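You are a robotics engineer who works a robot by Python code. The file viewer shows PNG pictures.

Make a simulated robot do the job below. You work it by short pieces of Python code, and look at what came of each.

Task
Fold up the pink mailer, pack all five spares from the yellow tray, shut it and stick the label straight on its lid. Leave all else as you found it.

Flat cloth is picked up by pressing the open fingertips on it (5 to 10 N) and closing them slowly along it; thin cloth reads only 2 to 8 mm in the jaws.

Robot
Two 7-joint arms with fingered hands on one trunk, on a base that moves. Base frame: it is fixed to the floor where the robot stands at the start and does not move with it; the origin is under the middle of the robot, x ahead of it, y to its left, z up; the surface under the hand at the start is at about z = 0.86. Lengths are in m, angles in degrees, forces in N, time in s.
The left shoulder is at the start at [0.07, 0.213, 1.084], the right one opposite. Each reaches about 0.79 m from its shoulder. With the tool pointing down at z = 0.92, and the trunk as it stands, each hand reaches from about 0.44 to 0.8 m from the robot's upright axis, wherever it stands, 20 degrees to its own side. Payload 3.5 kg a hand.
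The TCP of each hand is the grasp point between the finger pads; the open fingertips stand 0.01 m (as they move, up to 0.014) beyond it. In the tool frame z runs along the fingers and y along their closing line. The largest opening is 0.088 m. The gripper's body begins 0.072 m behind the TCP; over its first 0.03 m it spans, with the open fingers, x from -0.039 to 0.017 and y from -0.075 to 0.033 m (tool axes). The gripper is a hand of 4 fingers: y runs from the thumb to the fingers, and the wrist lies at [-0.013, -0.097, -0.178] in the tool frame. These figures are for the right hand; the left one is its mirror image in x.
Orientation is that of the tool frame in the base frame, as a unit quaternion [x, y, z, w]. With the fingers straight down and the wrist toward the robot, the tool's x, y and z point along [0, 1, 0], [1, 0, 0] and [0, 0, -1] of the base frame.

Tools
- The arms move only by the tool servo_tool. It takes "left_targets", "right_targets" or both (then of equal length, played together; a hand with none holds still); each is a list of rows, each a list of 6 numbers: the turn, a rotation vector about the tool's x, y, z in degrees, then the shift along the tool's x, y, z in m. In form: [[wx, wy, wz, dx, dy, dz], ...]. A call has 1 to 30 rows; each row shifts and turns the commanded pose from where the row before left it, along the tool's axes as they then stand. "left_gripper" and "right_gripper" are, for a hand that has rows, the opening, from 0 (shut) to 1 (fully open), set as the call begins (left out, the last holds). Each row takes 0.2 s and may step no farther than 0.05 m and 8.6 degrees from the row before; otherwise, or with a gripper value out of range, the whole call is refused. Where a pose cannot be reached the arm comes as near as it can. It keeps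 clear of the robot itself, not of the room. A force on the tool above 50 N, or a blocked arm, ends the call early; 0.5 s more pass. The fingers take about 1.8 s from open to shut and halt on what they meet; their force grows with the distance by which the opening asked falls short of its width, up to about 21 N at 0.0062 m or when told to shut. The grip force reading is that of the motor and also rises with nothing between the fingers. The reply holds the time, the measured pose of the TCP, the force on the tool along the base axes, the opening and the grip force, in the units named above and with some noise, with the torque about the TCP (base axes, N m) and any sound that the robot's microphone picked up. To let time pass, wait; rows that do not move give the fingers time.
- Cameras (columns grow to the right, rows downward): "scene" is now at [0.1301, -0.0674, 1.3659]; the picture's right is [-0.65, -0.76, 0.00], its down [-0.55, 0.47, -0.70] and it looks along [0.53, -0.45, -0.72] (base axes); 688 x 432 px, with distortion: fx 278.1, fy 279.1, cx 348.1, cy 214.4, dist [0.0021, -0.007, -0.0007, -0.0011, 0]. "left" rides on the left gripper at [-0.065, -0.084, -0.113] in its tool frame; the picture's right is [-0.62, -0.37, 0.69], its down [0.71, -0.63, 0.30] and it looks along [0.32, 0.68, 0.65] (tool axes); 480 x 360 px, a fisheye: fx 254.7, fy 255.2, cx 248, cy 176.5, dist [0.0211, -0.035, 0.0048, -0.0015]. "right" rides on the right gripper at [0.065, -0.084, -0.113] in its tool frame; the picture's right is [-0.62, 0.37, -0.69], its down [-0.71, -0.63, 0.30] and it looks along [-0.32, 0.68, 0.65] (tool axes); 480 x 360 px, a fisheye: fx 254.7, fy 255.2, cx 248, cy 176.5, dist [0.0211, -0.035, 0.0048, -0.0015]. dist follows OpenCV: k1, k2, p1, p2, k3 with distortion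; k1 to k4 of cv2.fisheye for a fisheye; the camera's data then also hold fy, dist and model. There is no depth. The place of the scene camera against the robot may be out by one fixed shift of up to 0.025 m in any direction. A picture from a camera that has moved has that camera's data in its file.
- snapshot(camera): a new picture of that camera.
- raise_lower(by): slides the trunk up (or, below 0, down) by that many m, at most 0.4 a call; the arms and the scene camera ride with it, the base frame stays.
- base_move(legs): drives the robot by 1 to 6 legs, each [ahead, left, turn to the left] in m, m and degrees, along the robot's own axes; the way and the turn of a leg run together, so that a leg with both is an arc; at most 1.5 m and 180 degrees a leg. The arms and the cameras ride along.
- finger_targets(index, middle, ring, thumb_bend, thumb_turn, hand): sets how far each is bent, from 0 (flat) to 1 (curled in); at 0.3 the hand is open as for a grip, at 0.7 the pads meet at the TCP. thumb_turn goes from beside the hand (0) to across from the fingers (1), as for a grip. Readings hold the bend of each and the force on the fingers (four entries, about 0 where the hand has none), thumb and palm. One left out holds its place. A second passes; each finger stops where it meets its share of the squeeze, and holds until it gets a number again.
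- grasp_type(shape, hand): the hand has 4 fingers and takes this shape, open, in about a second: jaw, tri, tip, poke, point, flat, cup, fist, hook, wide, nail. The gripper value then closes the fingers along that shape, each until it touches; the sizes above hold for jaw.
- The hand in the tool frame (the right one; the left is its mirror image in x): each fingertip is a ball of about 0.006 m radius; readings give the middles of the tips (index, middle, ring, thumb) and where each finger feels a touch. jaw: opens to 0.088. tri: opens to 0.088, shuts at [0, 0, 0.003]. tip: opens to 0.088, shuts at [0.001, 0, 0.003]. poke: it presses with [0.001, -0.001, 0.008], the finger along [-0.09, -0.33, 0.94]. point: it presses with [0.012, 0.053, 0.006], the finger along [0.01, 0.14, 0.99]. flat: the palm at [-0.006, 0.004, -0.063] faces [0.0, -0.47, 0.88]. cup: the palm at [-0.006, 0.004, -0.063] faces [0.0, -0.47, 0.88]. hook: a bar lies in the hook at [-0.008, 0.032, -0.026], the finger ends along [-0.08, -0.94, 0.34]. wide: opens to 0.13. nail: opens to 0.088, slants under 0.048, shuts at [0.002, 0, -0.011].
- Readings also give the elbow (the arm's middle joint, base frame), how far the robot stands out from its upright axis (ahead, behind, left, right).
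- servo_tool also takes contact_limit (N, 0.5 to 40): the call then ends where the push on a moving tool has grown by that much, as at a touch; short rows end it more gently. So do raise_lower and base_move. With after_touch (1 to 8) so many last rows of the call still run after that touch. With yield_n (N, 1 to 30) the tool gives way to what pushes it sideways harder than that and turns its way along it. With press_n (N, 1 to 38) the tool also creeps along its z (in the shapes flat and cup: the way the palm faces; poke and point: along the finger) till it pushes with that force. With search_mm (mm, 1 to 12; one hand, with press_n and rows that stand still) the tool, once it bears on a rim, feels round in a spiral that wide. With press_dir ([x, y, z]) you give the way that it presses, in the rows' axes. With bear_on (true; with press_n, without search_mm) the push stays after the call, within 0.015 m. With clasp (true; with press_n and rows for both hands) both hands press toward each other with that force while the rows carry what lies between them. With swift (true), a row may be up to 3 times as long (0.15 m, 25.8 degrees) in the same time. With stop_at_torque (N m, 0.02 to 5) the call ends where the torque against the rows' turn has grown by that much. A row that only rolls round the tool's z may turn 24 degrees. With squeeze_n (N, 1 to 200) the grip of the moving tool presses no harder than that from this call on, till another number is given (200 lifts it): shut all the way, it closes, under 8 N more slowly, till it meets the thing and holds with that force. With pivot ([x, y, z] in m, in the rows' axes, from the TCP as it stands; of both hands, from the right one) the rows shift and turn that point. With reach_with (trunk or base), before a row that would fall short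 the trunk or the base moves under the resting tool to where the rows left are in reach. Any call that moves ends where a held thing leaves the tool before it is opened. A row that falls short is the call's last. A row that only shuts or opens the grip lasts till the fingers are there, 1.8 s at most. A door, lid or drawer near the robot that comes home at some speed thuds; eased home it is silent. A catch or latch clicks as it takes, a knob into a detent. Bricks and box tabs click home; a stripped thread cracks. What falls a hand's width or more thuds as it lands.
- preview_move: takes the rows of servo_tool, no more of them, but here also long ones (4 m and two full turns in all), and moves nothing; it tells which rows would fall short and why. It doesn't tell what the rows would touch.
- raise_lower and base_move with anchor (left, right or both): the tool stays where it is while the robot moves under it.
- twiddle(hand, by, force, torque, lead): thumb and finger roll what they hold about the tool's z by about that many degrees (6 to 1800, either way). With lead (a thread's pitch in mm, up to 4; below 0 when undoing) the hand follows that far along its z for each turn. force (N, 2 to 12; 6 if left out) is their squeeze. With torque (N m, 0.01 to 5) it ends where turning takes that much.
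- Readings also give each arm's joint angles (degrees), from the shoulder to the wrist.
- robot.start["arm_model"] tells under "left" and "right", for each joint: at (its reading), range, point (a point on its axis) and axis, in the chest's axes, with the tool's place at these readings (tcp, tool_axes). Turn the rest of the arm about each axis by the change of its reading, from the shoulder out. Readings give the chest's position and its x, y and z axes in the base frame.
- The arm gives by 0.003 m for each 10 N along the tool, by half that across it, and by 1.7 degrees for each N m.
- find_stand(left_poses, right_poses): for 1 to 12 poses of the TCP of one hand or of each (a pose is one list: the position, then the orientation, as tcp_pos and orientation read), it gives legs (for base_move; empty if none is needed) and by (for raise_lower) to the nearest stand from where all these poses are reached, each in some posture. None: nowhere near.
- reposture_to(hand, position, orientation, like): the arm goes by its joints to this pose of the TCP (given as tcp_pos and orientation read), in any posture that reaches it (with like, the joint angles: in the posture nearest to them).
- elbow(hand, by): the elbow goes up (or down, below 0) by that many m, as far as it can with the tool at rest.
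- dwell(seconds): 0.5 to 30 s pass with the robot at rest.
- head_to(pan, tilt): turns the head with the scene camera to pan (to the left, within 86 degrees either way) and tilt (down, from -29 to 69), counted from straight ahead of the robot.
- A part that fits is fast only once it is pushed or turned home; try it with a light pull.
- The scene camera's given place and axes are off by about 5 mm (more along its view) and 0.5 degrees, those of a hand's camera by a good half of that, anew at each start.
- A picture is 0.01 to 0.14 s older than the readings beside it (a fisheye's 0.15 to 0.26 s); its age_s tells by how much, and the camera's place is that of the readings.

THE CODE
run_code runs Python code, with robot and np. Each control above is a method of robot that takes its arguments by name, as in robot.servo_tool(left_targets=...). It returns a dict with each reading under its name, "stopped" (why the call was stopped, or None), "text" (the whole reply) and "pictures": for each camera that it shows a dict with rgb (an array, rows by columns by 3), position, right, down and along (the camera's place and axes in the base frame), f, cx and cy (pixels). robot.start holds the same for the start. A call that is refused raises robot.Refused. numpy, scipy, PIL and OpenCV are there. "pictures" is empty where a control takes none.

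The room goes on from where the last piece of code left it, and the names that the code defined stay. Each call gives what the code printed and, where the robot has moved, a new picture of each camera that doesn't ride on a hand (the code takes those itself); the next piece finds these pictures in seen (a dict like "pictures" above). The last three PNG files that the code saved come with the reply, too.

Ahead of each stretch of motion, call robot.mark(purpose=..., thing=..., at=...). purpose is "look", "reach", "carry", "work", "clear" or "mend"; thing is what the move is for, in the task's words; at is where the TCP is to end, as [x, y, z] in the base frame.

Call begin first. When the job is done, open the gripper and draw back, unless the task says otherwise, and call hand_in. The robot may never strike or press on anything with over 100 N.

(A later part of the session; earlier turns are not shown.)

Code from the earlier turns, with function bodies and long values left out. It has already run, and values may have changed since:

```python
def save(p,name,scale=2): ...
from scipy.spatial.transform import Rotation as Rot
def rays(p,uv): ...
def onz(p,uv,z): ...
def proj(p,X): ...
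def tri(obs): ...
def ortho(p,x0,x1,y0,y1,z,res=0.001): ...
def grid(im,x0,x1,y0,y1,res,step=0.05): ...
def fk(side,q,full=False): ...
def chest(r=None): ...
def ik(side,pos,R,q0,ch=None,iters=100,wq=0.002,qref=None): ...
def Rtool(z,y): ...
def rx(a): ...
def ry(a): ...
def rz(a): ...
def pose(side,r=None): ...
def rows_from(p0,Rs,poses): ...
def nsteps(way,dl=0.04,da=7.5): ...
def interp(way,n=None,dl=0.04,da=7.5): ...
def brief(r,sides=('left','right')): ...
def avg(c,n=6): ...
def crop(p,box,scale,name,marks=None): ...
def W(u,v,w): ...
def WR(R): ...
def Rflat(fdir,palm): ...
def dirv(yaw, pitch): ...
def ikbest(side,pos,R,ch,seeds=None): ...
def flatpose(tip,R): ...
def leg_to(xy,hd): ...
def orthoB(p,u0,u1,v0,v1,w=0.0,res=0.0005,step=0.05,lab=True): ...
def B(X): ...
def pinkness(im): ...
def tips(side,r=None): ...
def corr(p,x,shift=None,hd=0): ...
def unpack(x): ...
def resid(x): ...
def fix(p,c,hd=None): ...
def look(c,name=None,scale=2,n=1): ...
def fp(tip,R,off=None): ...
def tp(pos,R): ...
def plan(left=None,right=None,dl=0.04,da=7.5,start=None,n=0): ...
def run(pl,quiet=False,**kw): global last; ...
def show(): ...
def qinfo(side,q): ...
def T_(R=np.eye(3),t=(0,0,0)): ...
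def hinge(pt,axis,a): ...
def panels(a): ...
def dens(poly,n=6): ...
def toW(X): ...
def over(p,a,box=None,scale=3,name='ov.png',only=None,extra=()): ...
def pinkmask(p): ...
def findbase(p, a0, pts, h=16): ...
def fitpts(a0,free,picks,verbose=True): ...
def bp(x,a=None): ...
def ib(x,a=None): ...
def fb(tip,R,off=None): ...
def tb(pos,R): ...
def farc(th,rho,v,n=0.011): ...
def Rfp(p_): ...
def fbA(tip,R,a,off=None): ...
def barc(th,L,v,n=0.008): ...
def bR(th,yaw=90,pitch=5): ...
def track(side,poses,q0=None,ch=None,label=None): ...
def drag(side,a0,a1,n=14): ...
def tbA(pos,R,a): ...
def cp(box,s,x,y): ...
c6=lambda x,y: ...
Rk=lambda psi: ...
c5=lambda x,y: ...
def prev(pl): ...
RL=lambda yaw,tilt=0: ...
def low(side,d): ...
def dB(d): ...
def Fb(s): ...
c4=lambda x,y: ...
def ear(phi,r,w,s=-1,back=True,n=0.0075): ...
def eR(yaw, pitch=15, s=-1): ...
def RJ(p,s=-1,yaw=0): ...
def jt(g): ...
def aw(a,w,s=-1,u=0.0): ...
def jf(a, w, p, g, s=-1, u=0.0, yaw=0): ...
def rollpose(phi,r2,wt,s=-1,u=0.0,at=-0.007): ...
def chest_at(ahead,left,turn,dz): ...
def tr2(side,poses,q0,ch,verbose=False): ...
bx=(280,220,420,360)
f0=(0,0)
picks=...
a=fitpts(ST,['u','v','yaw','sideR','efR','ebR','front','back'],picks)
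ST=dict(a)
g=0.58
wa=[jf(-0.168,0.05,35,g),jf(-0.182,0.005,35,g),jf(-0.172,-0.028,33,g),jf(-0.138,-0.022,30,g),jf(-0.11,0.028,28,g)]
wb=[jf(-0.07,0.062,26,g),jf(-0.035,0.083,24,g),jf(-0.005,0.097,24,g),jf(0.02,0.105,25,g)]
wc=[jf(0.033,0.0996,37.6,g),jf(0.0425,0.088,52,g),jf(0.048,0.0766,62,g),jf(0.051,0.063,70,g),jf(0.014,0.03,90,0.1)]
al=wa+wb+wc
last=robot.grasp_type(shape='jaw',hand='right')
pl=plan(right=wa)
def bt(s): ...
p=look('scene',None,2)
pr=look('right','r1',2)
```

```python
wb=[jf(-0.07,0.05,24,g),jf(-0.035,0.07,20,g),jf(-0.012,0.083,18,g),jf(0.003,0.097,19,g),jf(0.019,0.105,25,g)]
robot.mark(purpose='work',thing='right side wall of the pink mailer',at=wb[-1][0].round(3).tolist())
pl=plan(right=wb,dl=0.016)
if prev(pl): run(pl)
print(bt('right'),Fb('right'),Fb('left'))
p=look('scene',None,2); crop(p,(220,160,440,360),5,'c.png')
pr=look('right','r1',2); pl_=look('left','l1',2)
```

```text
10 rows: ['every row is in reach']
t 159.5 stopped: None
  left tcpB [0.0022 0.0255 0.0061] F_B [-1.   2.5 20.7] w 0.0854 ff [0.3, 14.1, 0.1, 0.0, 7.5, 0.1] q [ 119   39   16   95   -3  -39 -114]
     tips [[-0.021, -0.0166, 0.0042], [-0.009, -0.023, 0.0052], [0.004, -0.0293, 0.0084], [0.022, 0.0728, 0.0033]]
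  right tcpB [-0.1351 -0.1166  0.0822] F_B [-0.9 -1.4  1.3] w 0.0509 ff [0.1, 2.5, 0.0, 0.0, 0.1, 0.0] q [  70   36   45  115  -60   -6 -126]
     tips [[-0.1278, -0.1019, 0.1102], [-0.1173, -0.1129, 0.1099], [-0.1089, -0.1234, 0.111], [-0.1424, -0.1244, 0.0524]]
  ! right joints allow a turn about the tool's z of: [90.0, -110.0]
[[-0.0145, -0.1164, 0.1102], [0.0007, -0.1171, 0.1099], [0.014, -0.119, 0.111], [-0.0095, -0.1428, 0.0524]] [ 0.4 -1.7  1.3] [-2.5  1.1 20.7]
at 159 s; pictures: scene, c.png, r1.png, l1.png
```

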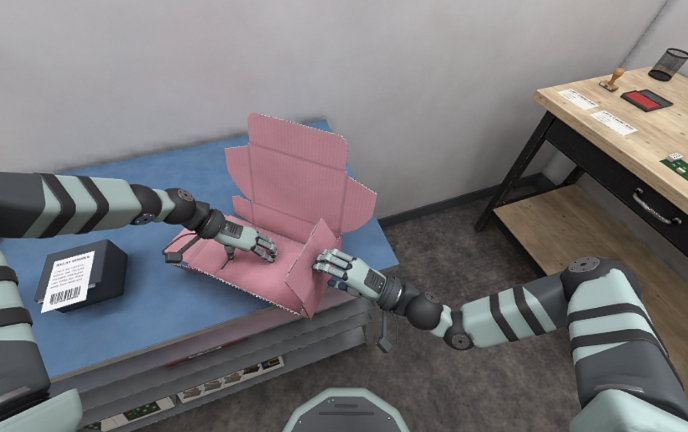

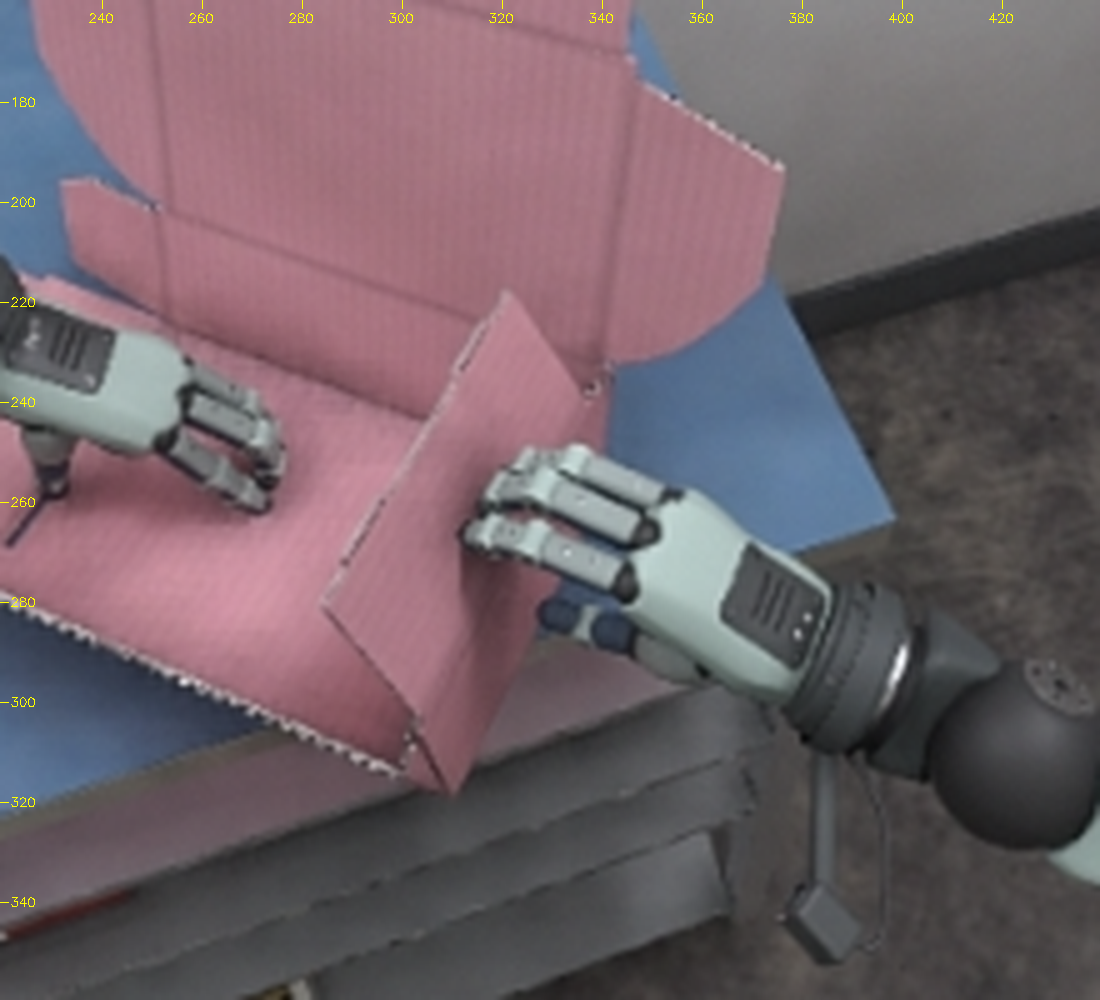

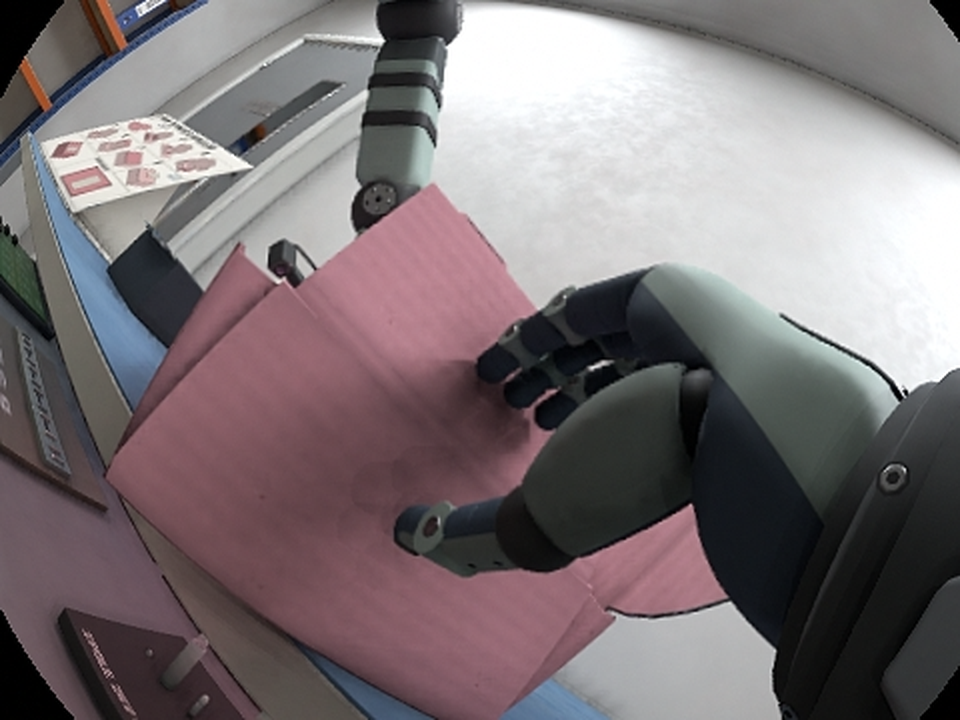

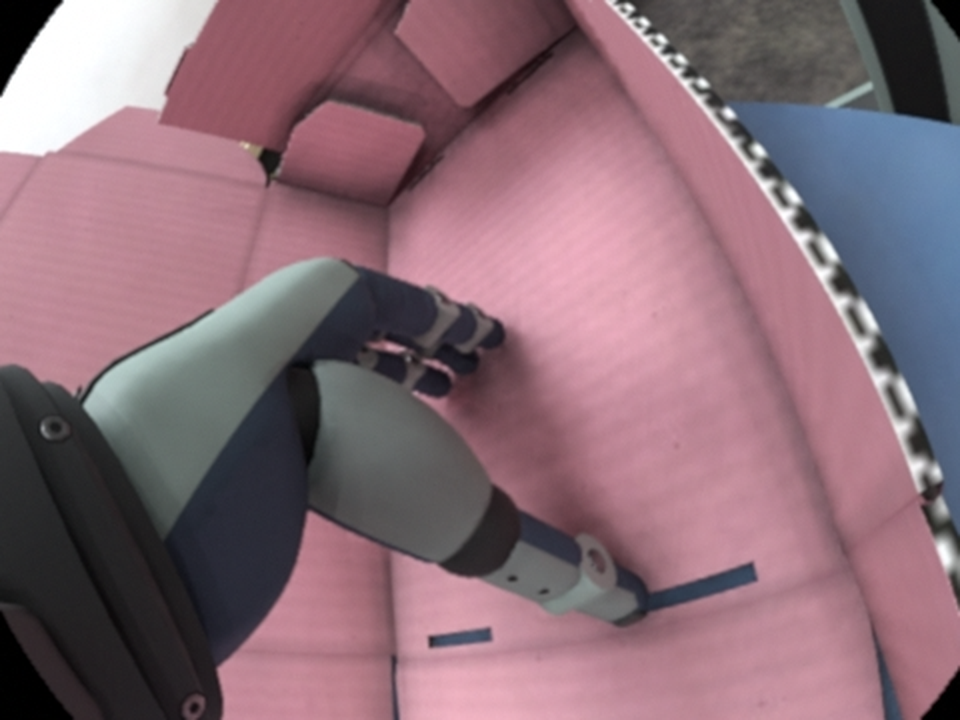

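```python
print('cmd',ib(B(wb[-1][0])).round(4),'meas',ib(B(pose('right')[0])).round(4), np.degrees(Rot.from_matrix(wb[-1][1].T@pose('right')[1]).as_rotvec()).round(1))
print(last['right_fingertips'],last['right_touch'])
bx=(220,160,440,360)
a=dict(ST,sideR=88,inR=25,efR=90,ebR=90,front=72)
picks=[(p,'inR',1,cp(bx,5,324,607)),(p,'inR',2,cp(bx,5,507,290)),(p,'sideR',0,cp(bx,5,455,797)),
 (pr,'inR',1,cp(f0,2,434,183)),(pr,'sideR',1,cp(f0,2,286,281)),(pr,'sideR',0,cp(f0,2,107,474)),(pr,'front',1,cp(f0,2,241,244)),(pr,'back',1,cp(f0,2,613,617)),
 (pl_,'inR',2,cp(f0,2,161,122)),(pl_,'efR',1,cp(f0,2,462,106)),(pl_,'efR',2,cp(f0,2,394,35)),(pl_,'ebR',1,cp(f0,2,424,140)),(pl_,'back',1,cp(f0,2,270,178))]
a=fitpts(a,['u','v','yaw','sideR','inR','efR','ebR','front','back'],picks)
over(pr,a,None,2,'ov.png'); over(pl_,a,(40,0,340,140),4,'ov2.png')
```

```text
cmd [-0.009  -0.1264  0.0797] meas [-0.0097 -0.1321  0.0822] [-0.1  0.1 -0.1]
[[0.0048, 0.032, 0.0025], [-0.0104, 0.0314, 0.0019], [-0.0237, 0.0316, -0.0003], [-0.0001, -0.0316, 0.0029]] [None, [-0.007, 0.0303, 0.0091], None, None]
{'u': -0.0385, 'v': -0.0264, 'yaw': -43.0877, 'front': 76.4237, 'efL': -9.486, 'efR': 101.6773, 'back': 72.118, 'ebL': -11.8184, 'lid': -2.2002, 'ebR': 109.2382, 'wingR': -0.9216, 'sideR': 92.6374, 'inR': 21.0001} res [1.0, -0.7, 1.8, -0.3, 0.1, 0.0, -0.8, 0.1, 0.7, 0.1, -0.7, -0.5, 0.1, 1.0, 0.2, 0.4, -2.8, -0.0, 0.6, 0.1, 0.4, -3.5, 2.3, 0.1, 1.2, 2.5]
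at 159 s; pictures: ov.png, ov2.png
```

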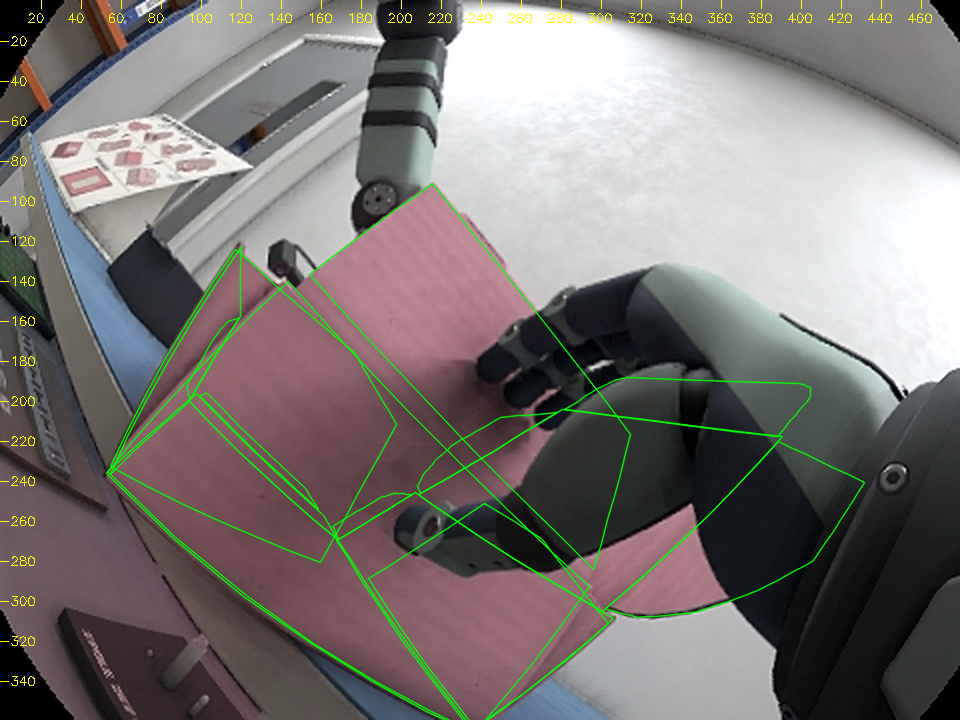

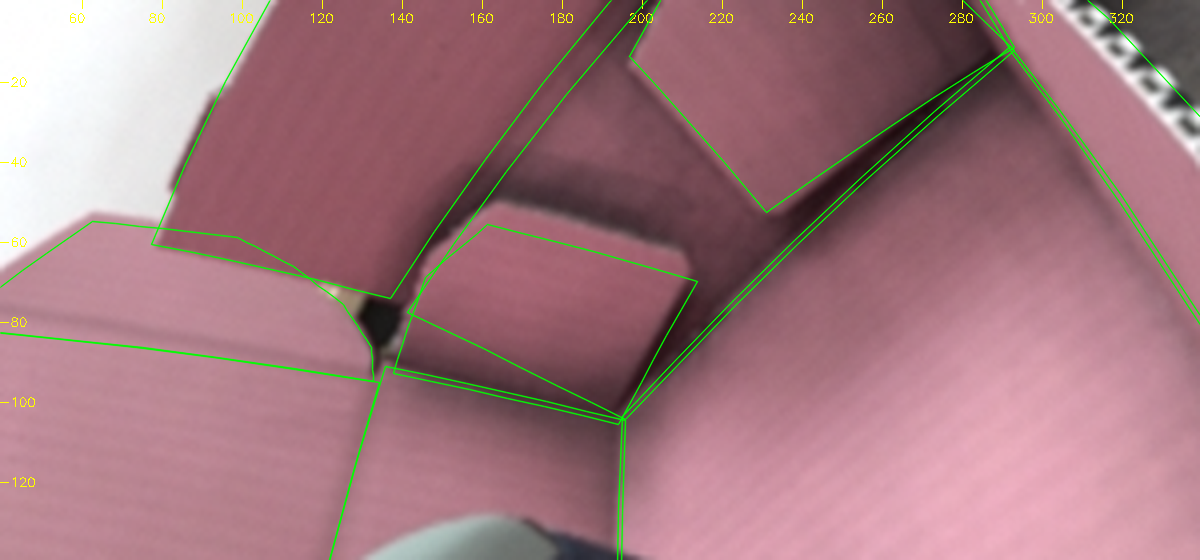

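```python
r=robot.snapshot(camera='scene'); print(r.keys())
print(r['text'][:1500])
```

```text
dict_keys(['stopped', 'text', 'taken', 'pictures'])
taken
at 159 s; pictures: none, as the robot has not moved
```

```python
def campose(s):
    q=robot.snapshot(camera=s)['pictures'][s]; R=pose(s)[1]
    return np.array(q['position'])-R@np.array([0.065*(1 if s=='right' else -1),-0.084,-0.113])
for i in range(3): print(ib(B(campose('right'))).round(4))
print(np.round(pl['right_targets'],4))
print(last['text'][-900:])
```

```text
[-0.0099 -0.1323  0.0814]
[-0.0099 -0.1323  0.0814]
[-0.0099 -0.1323  0.0814]
[[-1.509   0.0382 -0.0472 -0.0002  0.0124  0.0078]
 [-1.509   0.0382 -0.0472 -0.0002  0.0122  0.0081]
 [-1.494   0.0318 -0.0391 -0.0002  0.0119  0.0086]
 [-1.4215  0.     -0.      0.      0.0113  0.0093]
 [-1.4215 -0.     -0.      0.      0.0111  0.0096]
 [-1.3025 -0.     -0.      0.      0.0109  0.0098]
 [-1.0885  0.     -0.     -0.      0.0107  0.01  ]
 [-0.1481 -0.      0.     -0.      0.0119  0.0084]
 [ 1.3205  0.     -0.      0.      0.0129  0.0069]
 [ 5.3051 -0.     -0.     -0.      0.0123  0.008 ]]
n: [0.401, 0.741, 0.473, 0.256]
right_ft_force: [-1.2, -1.2, 1.3]
right_wrist_torque: [0.03, -0.07, -0.02]
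right_width: 0.0509
right_grip_force: 0.1
right_shape: jaw
right_bend: [0.46, 0.48, 0.47, 0.47, 1.0]
right_finger forces: [0.1, 2.5, 0.0, 0.0, 0.1, 0.0]
right_fingertips: [[0.0048, 0.032, 0.0025], [-0.0104, 0.0314, 0.0019], [-0.0237, 0.0316, -0.0003], [-0.0001, -0.0316, 0.0029]]
right_touch: [-, [-0.007, 0.0303, 0.0091], -, -]
right_joint angles: [70.3, 36.3, 44.8, 114.8, -60.3, -6.3, -125.5]
right_elbow: [0.0443, -0.8934, 1.0743]
right joints allow a turn about the tool's z of: [90.0, -110.0]
trunk travel left (down, up): [-0.742, 0.098]
robot x, y, heading: [0.0063, -0.4181, -34.2]
stands out: [0.521, 0.265, 0.465, 0.446]
chest position: [0.0058, -0.4183, 1.1785]
chest axes: [[0.8274, -0.5616, -0.0004], [0.5616, 0.8274, 0.0007], [-0.0001, -0.0008, 1.0]]
head pan, tilt: [0.0, 52.1]
at 159 s; pictures: none, as the robot has not moved
```

```python
ST.update(u=-0.038,v=-0.027,yaw=-43.3,front=76.4,back=72.1,sideR=92,inR=21,efR=101,ebR=105)
def jt(g): return 0.006+0.044*g, 0.0025
def rp(phi,r2,g,s=-1,u=0.0,at=-0.006):
    F,_,_=rollpose(phi,r2,0.04); L=0.012+0.088*g
    p_=np.degrees(np.arcsin(min(1,(F[0]-at)/L)))
    return jf(F[0],F[1],p_,g,s,u), (F.round(4),round(p_,1),round(F[1]-L*np.cos(np.radians(p_)),4))
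wc=[]
for a_ in [(45,.03),(70,.035),(90,.04),(105,.045),(120,.05)]:
    w_,inf=rp(*a_,0.58); wc.append(w_); print(a_,inf)
robot.mark(purpose='work',thing='right inner wall of the pink mailer',at=wc[-1][0].round(3).tolist())
pl=plan(right=wc,dl=0.012,da=5)
if prev(pl): run(pl)
print('cmd',ib(B(wc[-1][0])).round(4),'meas',ib(B(pose('right')[0])).round(4))
print(bt('right'),Fb('right'),Fb('left'))
p=look('scene',None,2); crop(p,(220,160,440,360),5,'c.png')
pr=look('right','r1',2); pl_=look('left','l1',2)
```

```text
(45, 0.03) (array([0.019 , 0.1086]), np.float64(23.4), np.float64(0.0508))
(70, 0.035) (array([0.0346, 0.1002]), np.float64(40.1), np.float64(0.052))
(90, 0.04) (array([0.0451, 0.0879]), np.float64(54.1), np.float64(0.051))
(105, 0.045) (array([0.051 , 0.0753]), np.float64(64.7), np.float64(0.0484))
(120, 0.05) (array([0.053 , 0.0605]), np.float64(69.5), np.float64(0.0384))
11 rows: ['every row is in reach']
t 162.3 stopped: stopped in row 11 (right hand): the force on the tool passed its limit at 52 N (the readings are from after the stop); the commanded pose is now the measured one
  left tcpB [0.0058 0.0261 0.0073] F_B [-2.  -0.3  8.3] w 0.0879 ff [0.0, 3.0, 0.0, 0.0, 5.2, 0.0] q [ 119   39   16   95   -3  -39 -114]
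     tips [[-0.0174, -0.0161, 0.0057], [-0.006, -0.0235, 0.0064], [0.0076, -0.0286, 0.0099], [0.0236, 0.0735, 0.004]]
  right tcpB [-0.1094 -0.0961  0.0807] F_B [-5.  -5.   8.8] w 0.0509 ff [0.1, 8.4, 0.0, 0.0, 0.7, 0.0] q [106  26  47 126 -11  25 -86]
     tips [[-0.0931, -0.0705, 0.0914], [-0.0808, -0.08, 0.0908], [-0.0734, -0.0918, 0.0948], [-0.1292, -0.1172, 0.0635]]
  ! right joints allow a turn about the tool's z of: [30.0, -130.0]
  ! stops so far: 1, the hardest at 52 N
  ! stopped in row 11 (right hand): the force on the tool passed its limit at 52 N (the readings are from after the stop); the commanded pose is now the measured one
cmd [-0.009  -0.1024  0.0517] meas [-0.0045 -0.0992  0.0807]
[[-0.0103, -0.0695, 0.0914], [0.0052, -0.0679, 0.0908], [0.0187, -0.0714, 0.0948], [-0.0045, -0.1282, 0.0635]] [-0.2 -7.   8.8] [-1.3 -1.6  8.3]
at 162 s; hardest force stop 52 N; pictures: scene, c.png, r1.png, l1.png
```

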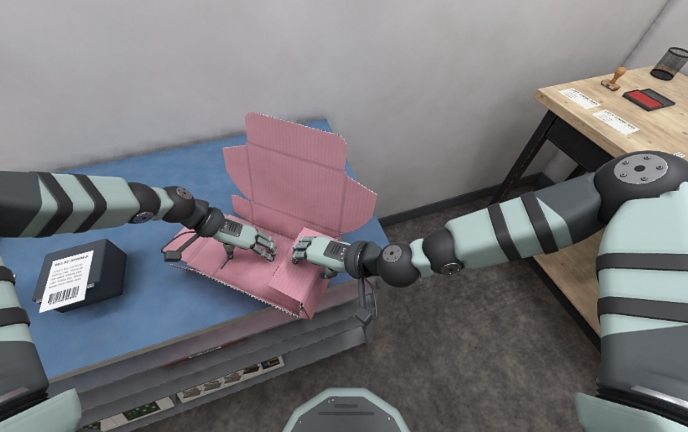

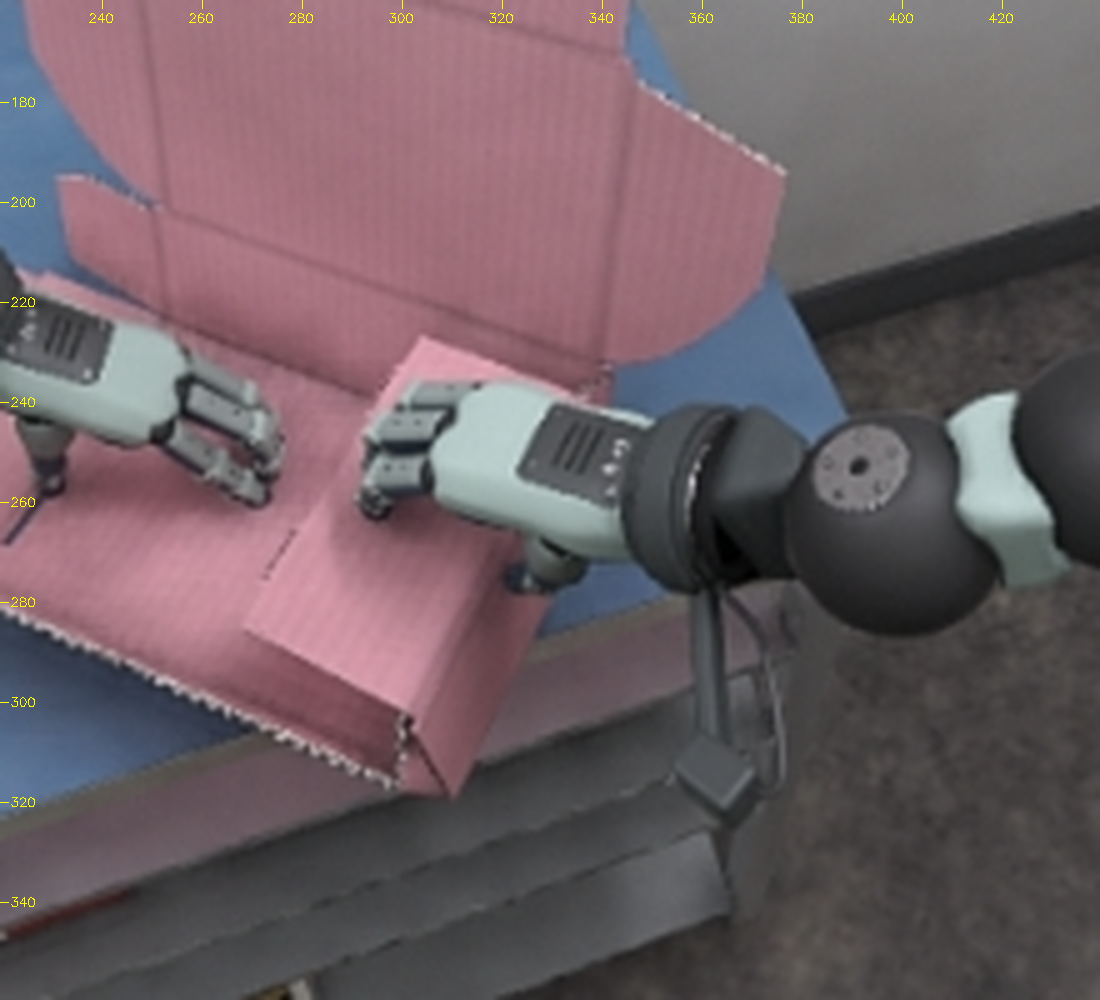

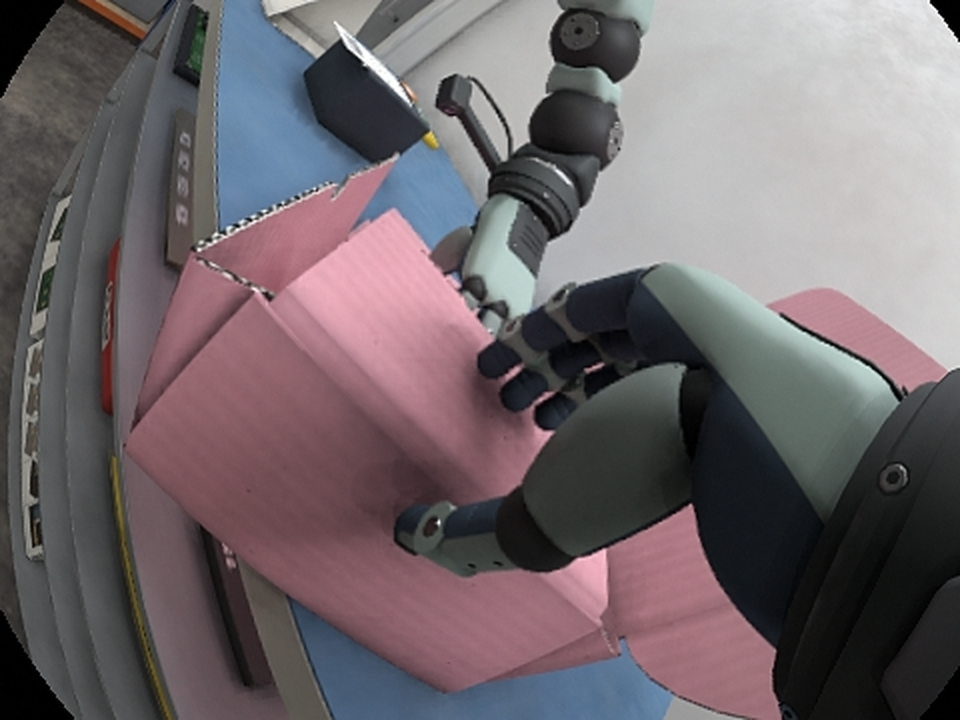

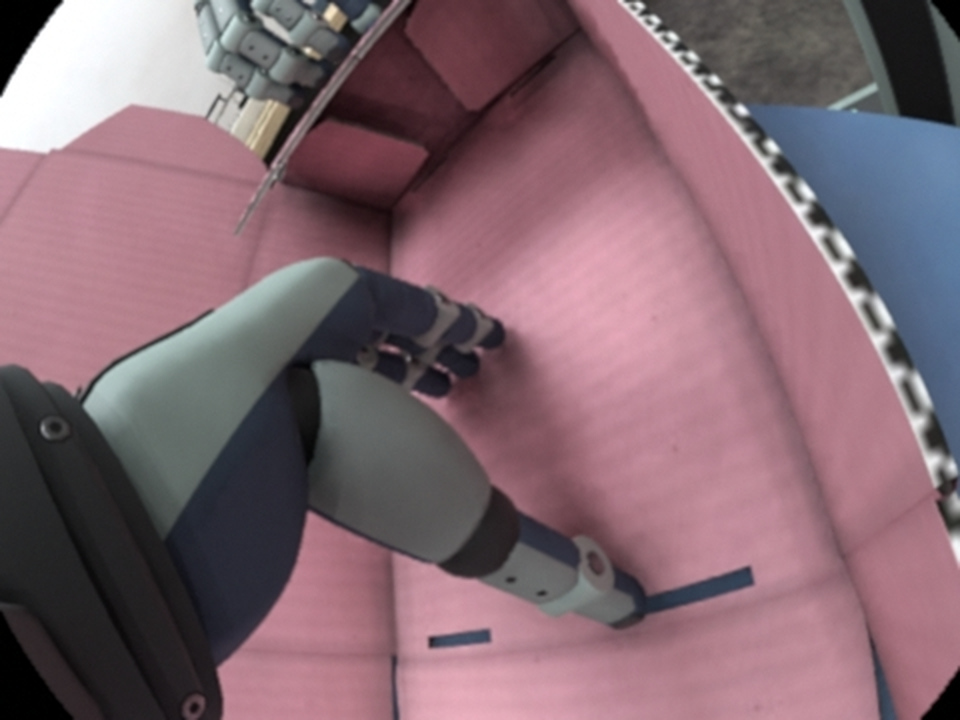

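```python
bx=(220,160,440,360)
a=dict(ST,sideR=95,inR=85,efR=105,ebR=105,front=72)
picks=[(p,'inR',1,cp(bx,5,245,627)),(p,'inR',2,cp(bx,5,420,336)),(p,'sideR',0,cp(bx,5,455,797)),(p,'front',1,cp(bx,5,398,786)),(p,'back',1,cp(bx,5,610,364)),(p,'wingR',5,cp(bx,5,786,174)),
 (pr,'inR',1,cp(f0,2,394,207)),(pr,'sideR',1,cp(f0,2,257,292)),(pr,'sideR',0,cp(f0,2,126,443)),(pr,'sideR',3,cp(f0,2,448,692)),(pr,'front',1,cp(f0,2,193,252)),(pr,'back',1,cp(f0,2,620,654)),(pr,'sideR',2,cp(f0,2,601,627)),
 (pl_,'inR',2,cp(f0,2,236,233)),(pl_,'efR',1,cp(f0,2,474,111)),(pl_,'efR',2,cp(f0,2,404,31)),(pl_,'ebR',1,cp(f0,2,430,152))]
a=fitpts(a,['u','v','yaw','sideR','inR','efR','ebR','front','back'],picks)
over(pr,a,None,2,'ov.png',only=['front','back','sideR','inR','efR','ebR']); crop(pl_,(100,0,320,130),5,'c2.png'); crop(pr,(50,80,230,240),6,'c3.png')
pn=panels(dict(a,u=0,v=0,yaw=0))
for k in ['efR','ebR','inR','sideR']: print(k,pn[k].round(4).tolist())
```

```text
{'u': -0.0349, 'v': -0.028, 'yaw': -43.3407, 'front': 75.0619, 'efL': -9.486, 'efR': 113.036, 'back': 75.7702, 'ebL': -11.8184, 'lid': -2.2002, 'ebR': 112.5065, 'wingR': -0.9216, 'sideR': 93.8275, 'inR': 77.1053} res [1.2, -2.8, 2.7, -2.2, 0.2, -1.6, 2.2, -3.0, 1.9, 0.2, 1.4, -1.1, -2.8, 0.9, -0.1, -1.4, -1.4, 0.2, -0.3, -0.2, -0.3, -1.7, 1.9, -0.8, 2.5, -1.0, -2.5, -0.3, -0.4, 2.4, -0.3, 0.2, 3.8, 0.2]
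efR [[-0.0805, -0.1216, 0.0006], [-0.0138, -0.092, 0.02], [-0.0277, -0.092, 0.0722], [-0.0539, -0.1022, 0.0776], [-0.099, -0.1216, 0.0697]]
ebR [[0.0805, -0.1216, 0.0007], [0.0133, -0.0927, 0.0192], [0.0265, -0.0927, 0.0716], [0.0528, -0.1026, 0.0773], [0.0981, -0.1216, 0.07]]
inR [[-0.077, -0.1149, 0.08], [-0.0735, -0.0433, 0.0914], [0.0735, -0.0433, 0.0914], [0.077, -0.1149, 0.08]]
sideR [[-0.0797, -0.124, -0.0011], [-0.0797, -0.1189, 0.0756], [0.0797, -0.1189, 0.0756], [0.0797, -0.124, -0.0011]]
at 162 s; pictures: ov.png, c2.png, c3.png
```

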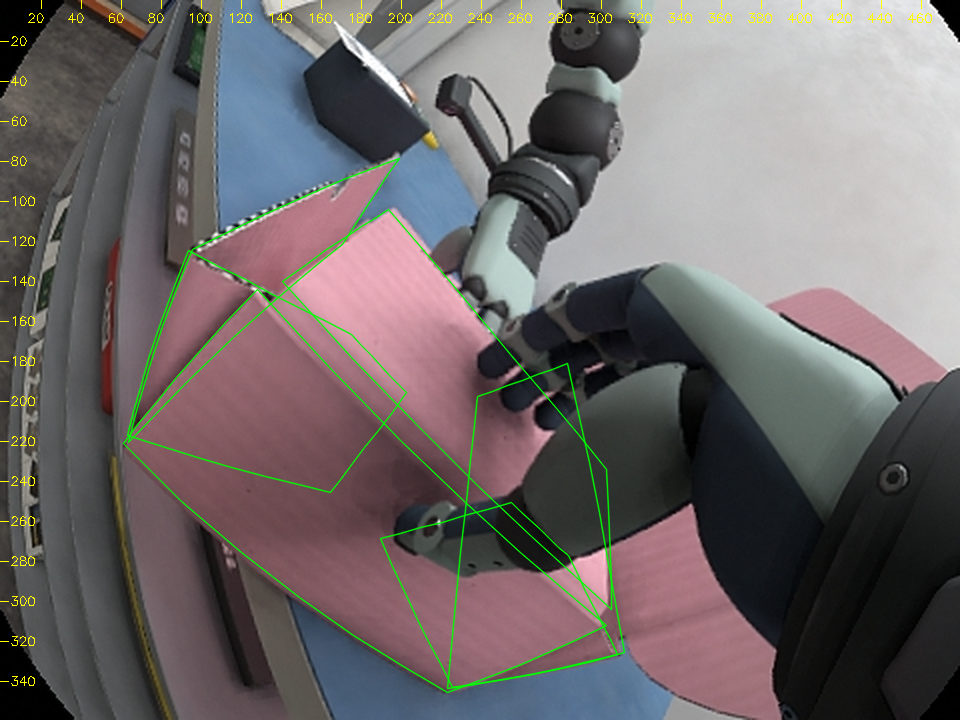

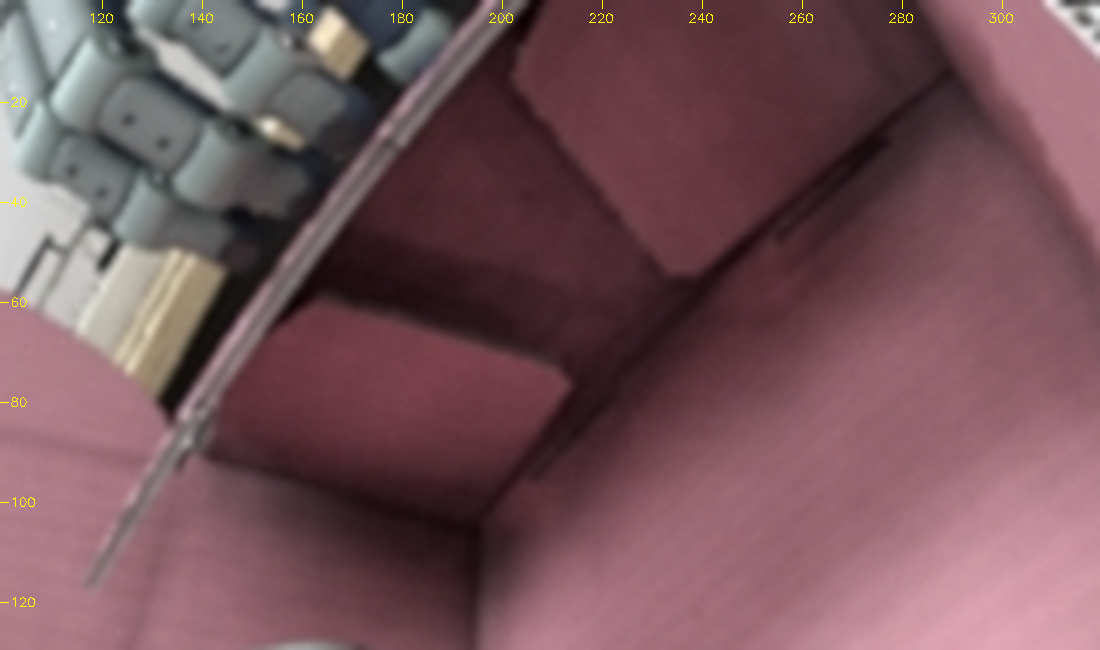

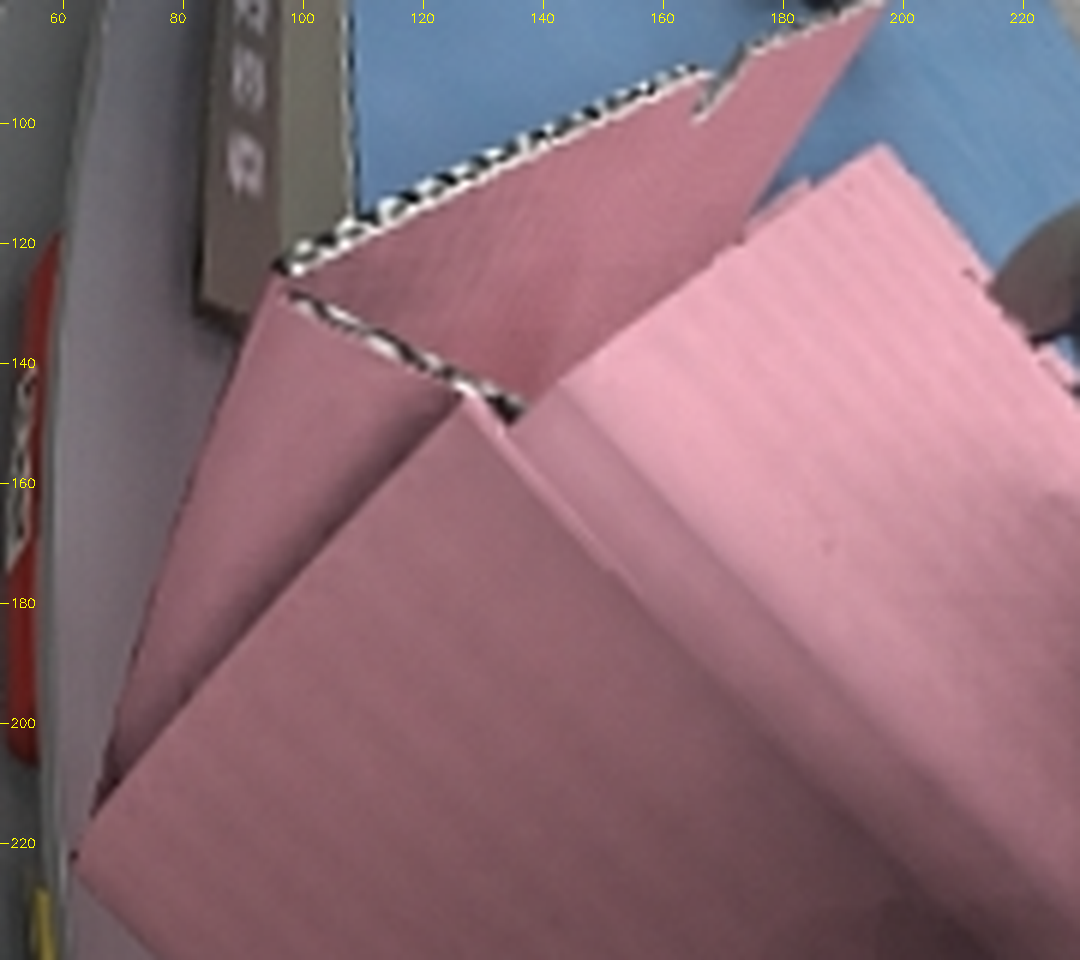

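```python
ST.update(u=-0.036,v=-0.0278,yaw=-43.3)
def rq(side,phi,r2,g,s=-1,u=0.0):
    F,_,_=rollpose(phi,r2,0.04); L=0.012+0.088*g
    p_=np.degrees(np.arcsin(min(1,(F[0]+0.007)/L)))
    t=np.radians(side-90); Rm=np.array([[np.cos(t),np.sin(t)],[-np.sin(t),np.cos(t)]])
    T=np.array([-0.007,F[1]-L*np.cos(np.radians(p_))])
    F=Rm@F; T=Rm@T; p_+=side-90
    print((side,phi,r2,g),'F',F.round(4),'T',T.round(4),'pitch',round(p_,1))
    return jf(F[0],F[1],p_,g,s,u)
print(bt('right'))
p0,R0_=pose('right')
wd=[(p0+[0,0,0.006],R0_),rq(85,80,0.046,0.58,u=0.003)]
robot.mark(purpose='mend',thing='right side wall and ears of the pink mailer',at=wd[-1][0].round(3).tolist())
pl=plan(right=wd,dl=0.006,da=4)
if prev(pl): run(pl)
print('cmd',ib(B(wd[-1][0])).round(4),'meas',ib(B(pose('right')[0])).round(4))
print(bt('right'),Fb('right'),Fb('left'))
p=look('scene',None,2); crop(p,(220,160,440,360),5,'c.png')
pr=look('right','r1',2); pl_=look('left','l1',2)
```

```text
[[-0.0123, -0.0702, 0.0914], [0.0032, -0.0687, 0.0908], [0.0167, -0.0722, 0.0948], [-0.0065, -0.129, 0.0635]]
(85, 80, 0.046, 0.58) F [0.0401 0.1001] T [-0.0128  0.0658] pitch 57.1
4 rows: ['every row is in reach']
t 163.6 stopped: None
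  left tcpB [0.0051 0.0276 0.0077] F_B [-1.4  0.7  8.4] w 0.0817 ff [0.0, 4.1, 0.0, 0.1, 4.4, 0.1] q [ 120   39   16   96   -3  -39 -114]
     tips [[-0.0181, -0.0144, 0.0061], [-0.0066, -0.022, 0.0065], [0.0071, -0.0272, 0.0101], [0.0244, 0.0741, 0.0051]]
  right tcpB [-0.1191 -0.1046  0.0821] F_B [ 0.2 -0.4  2.6] w 0.0403 ff [2.0, 0.8, 0.1, 0.1, 1.0, 0.1] q [101  32  44 127 -22  23 -98]
     tips [[-0.1062, -0.083, 0.094], [-0.0945, -0.0919, 0.0952], [-0.089, -0.1062, 0.0939], [-0.1317, -0.1195, 0.0674]]
  ! right joints allow a turn about the tool's z of: [40.0, -140.0]
  ! stops so far: 1, the hardest at 52 N
cmd [-0.006  -0.1127  0.0851] meas [-0.0078 -0.1128  0.0821]
[[-0.0133, -0.0883, 0.094], [0.0014, -0.0867, 0.0952], [0.0152, -0.0934, 0.0939], [-0.0067, -0.1324, 0.0674]] [ 0.4 -0.1  2.6] [-1.5 -0.5  8.4]
at 164 s; pictures: scene, c.png, r1.png, l1.png
```

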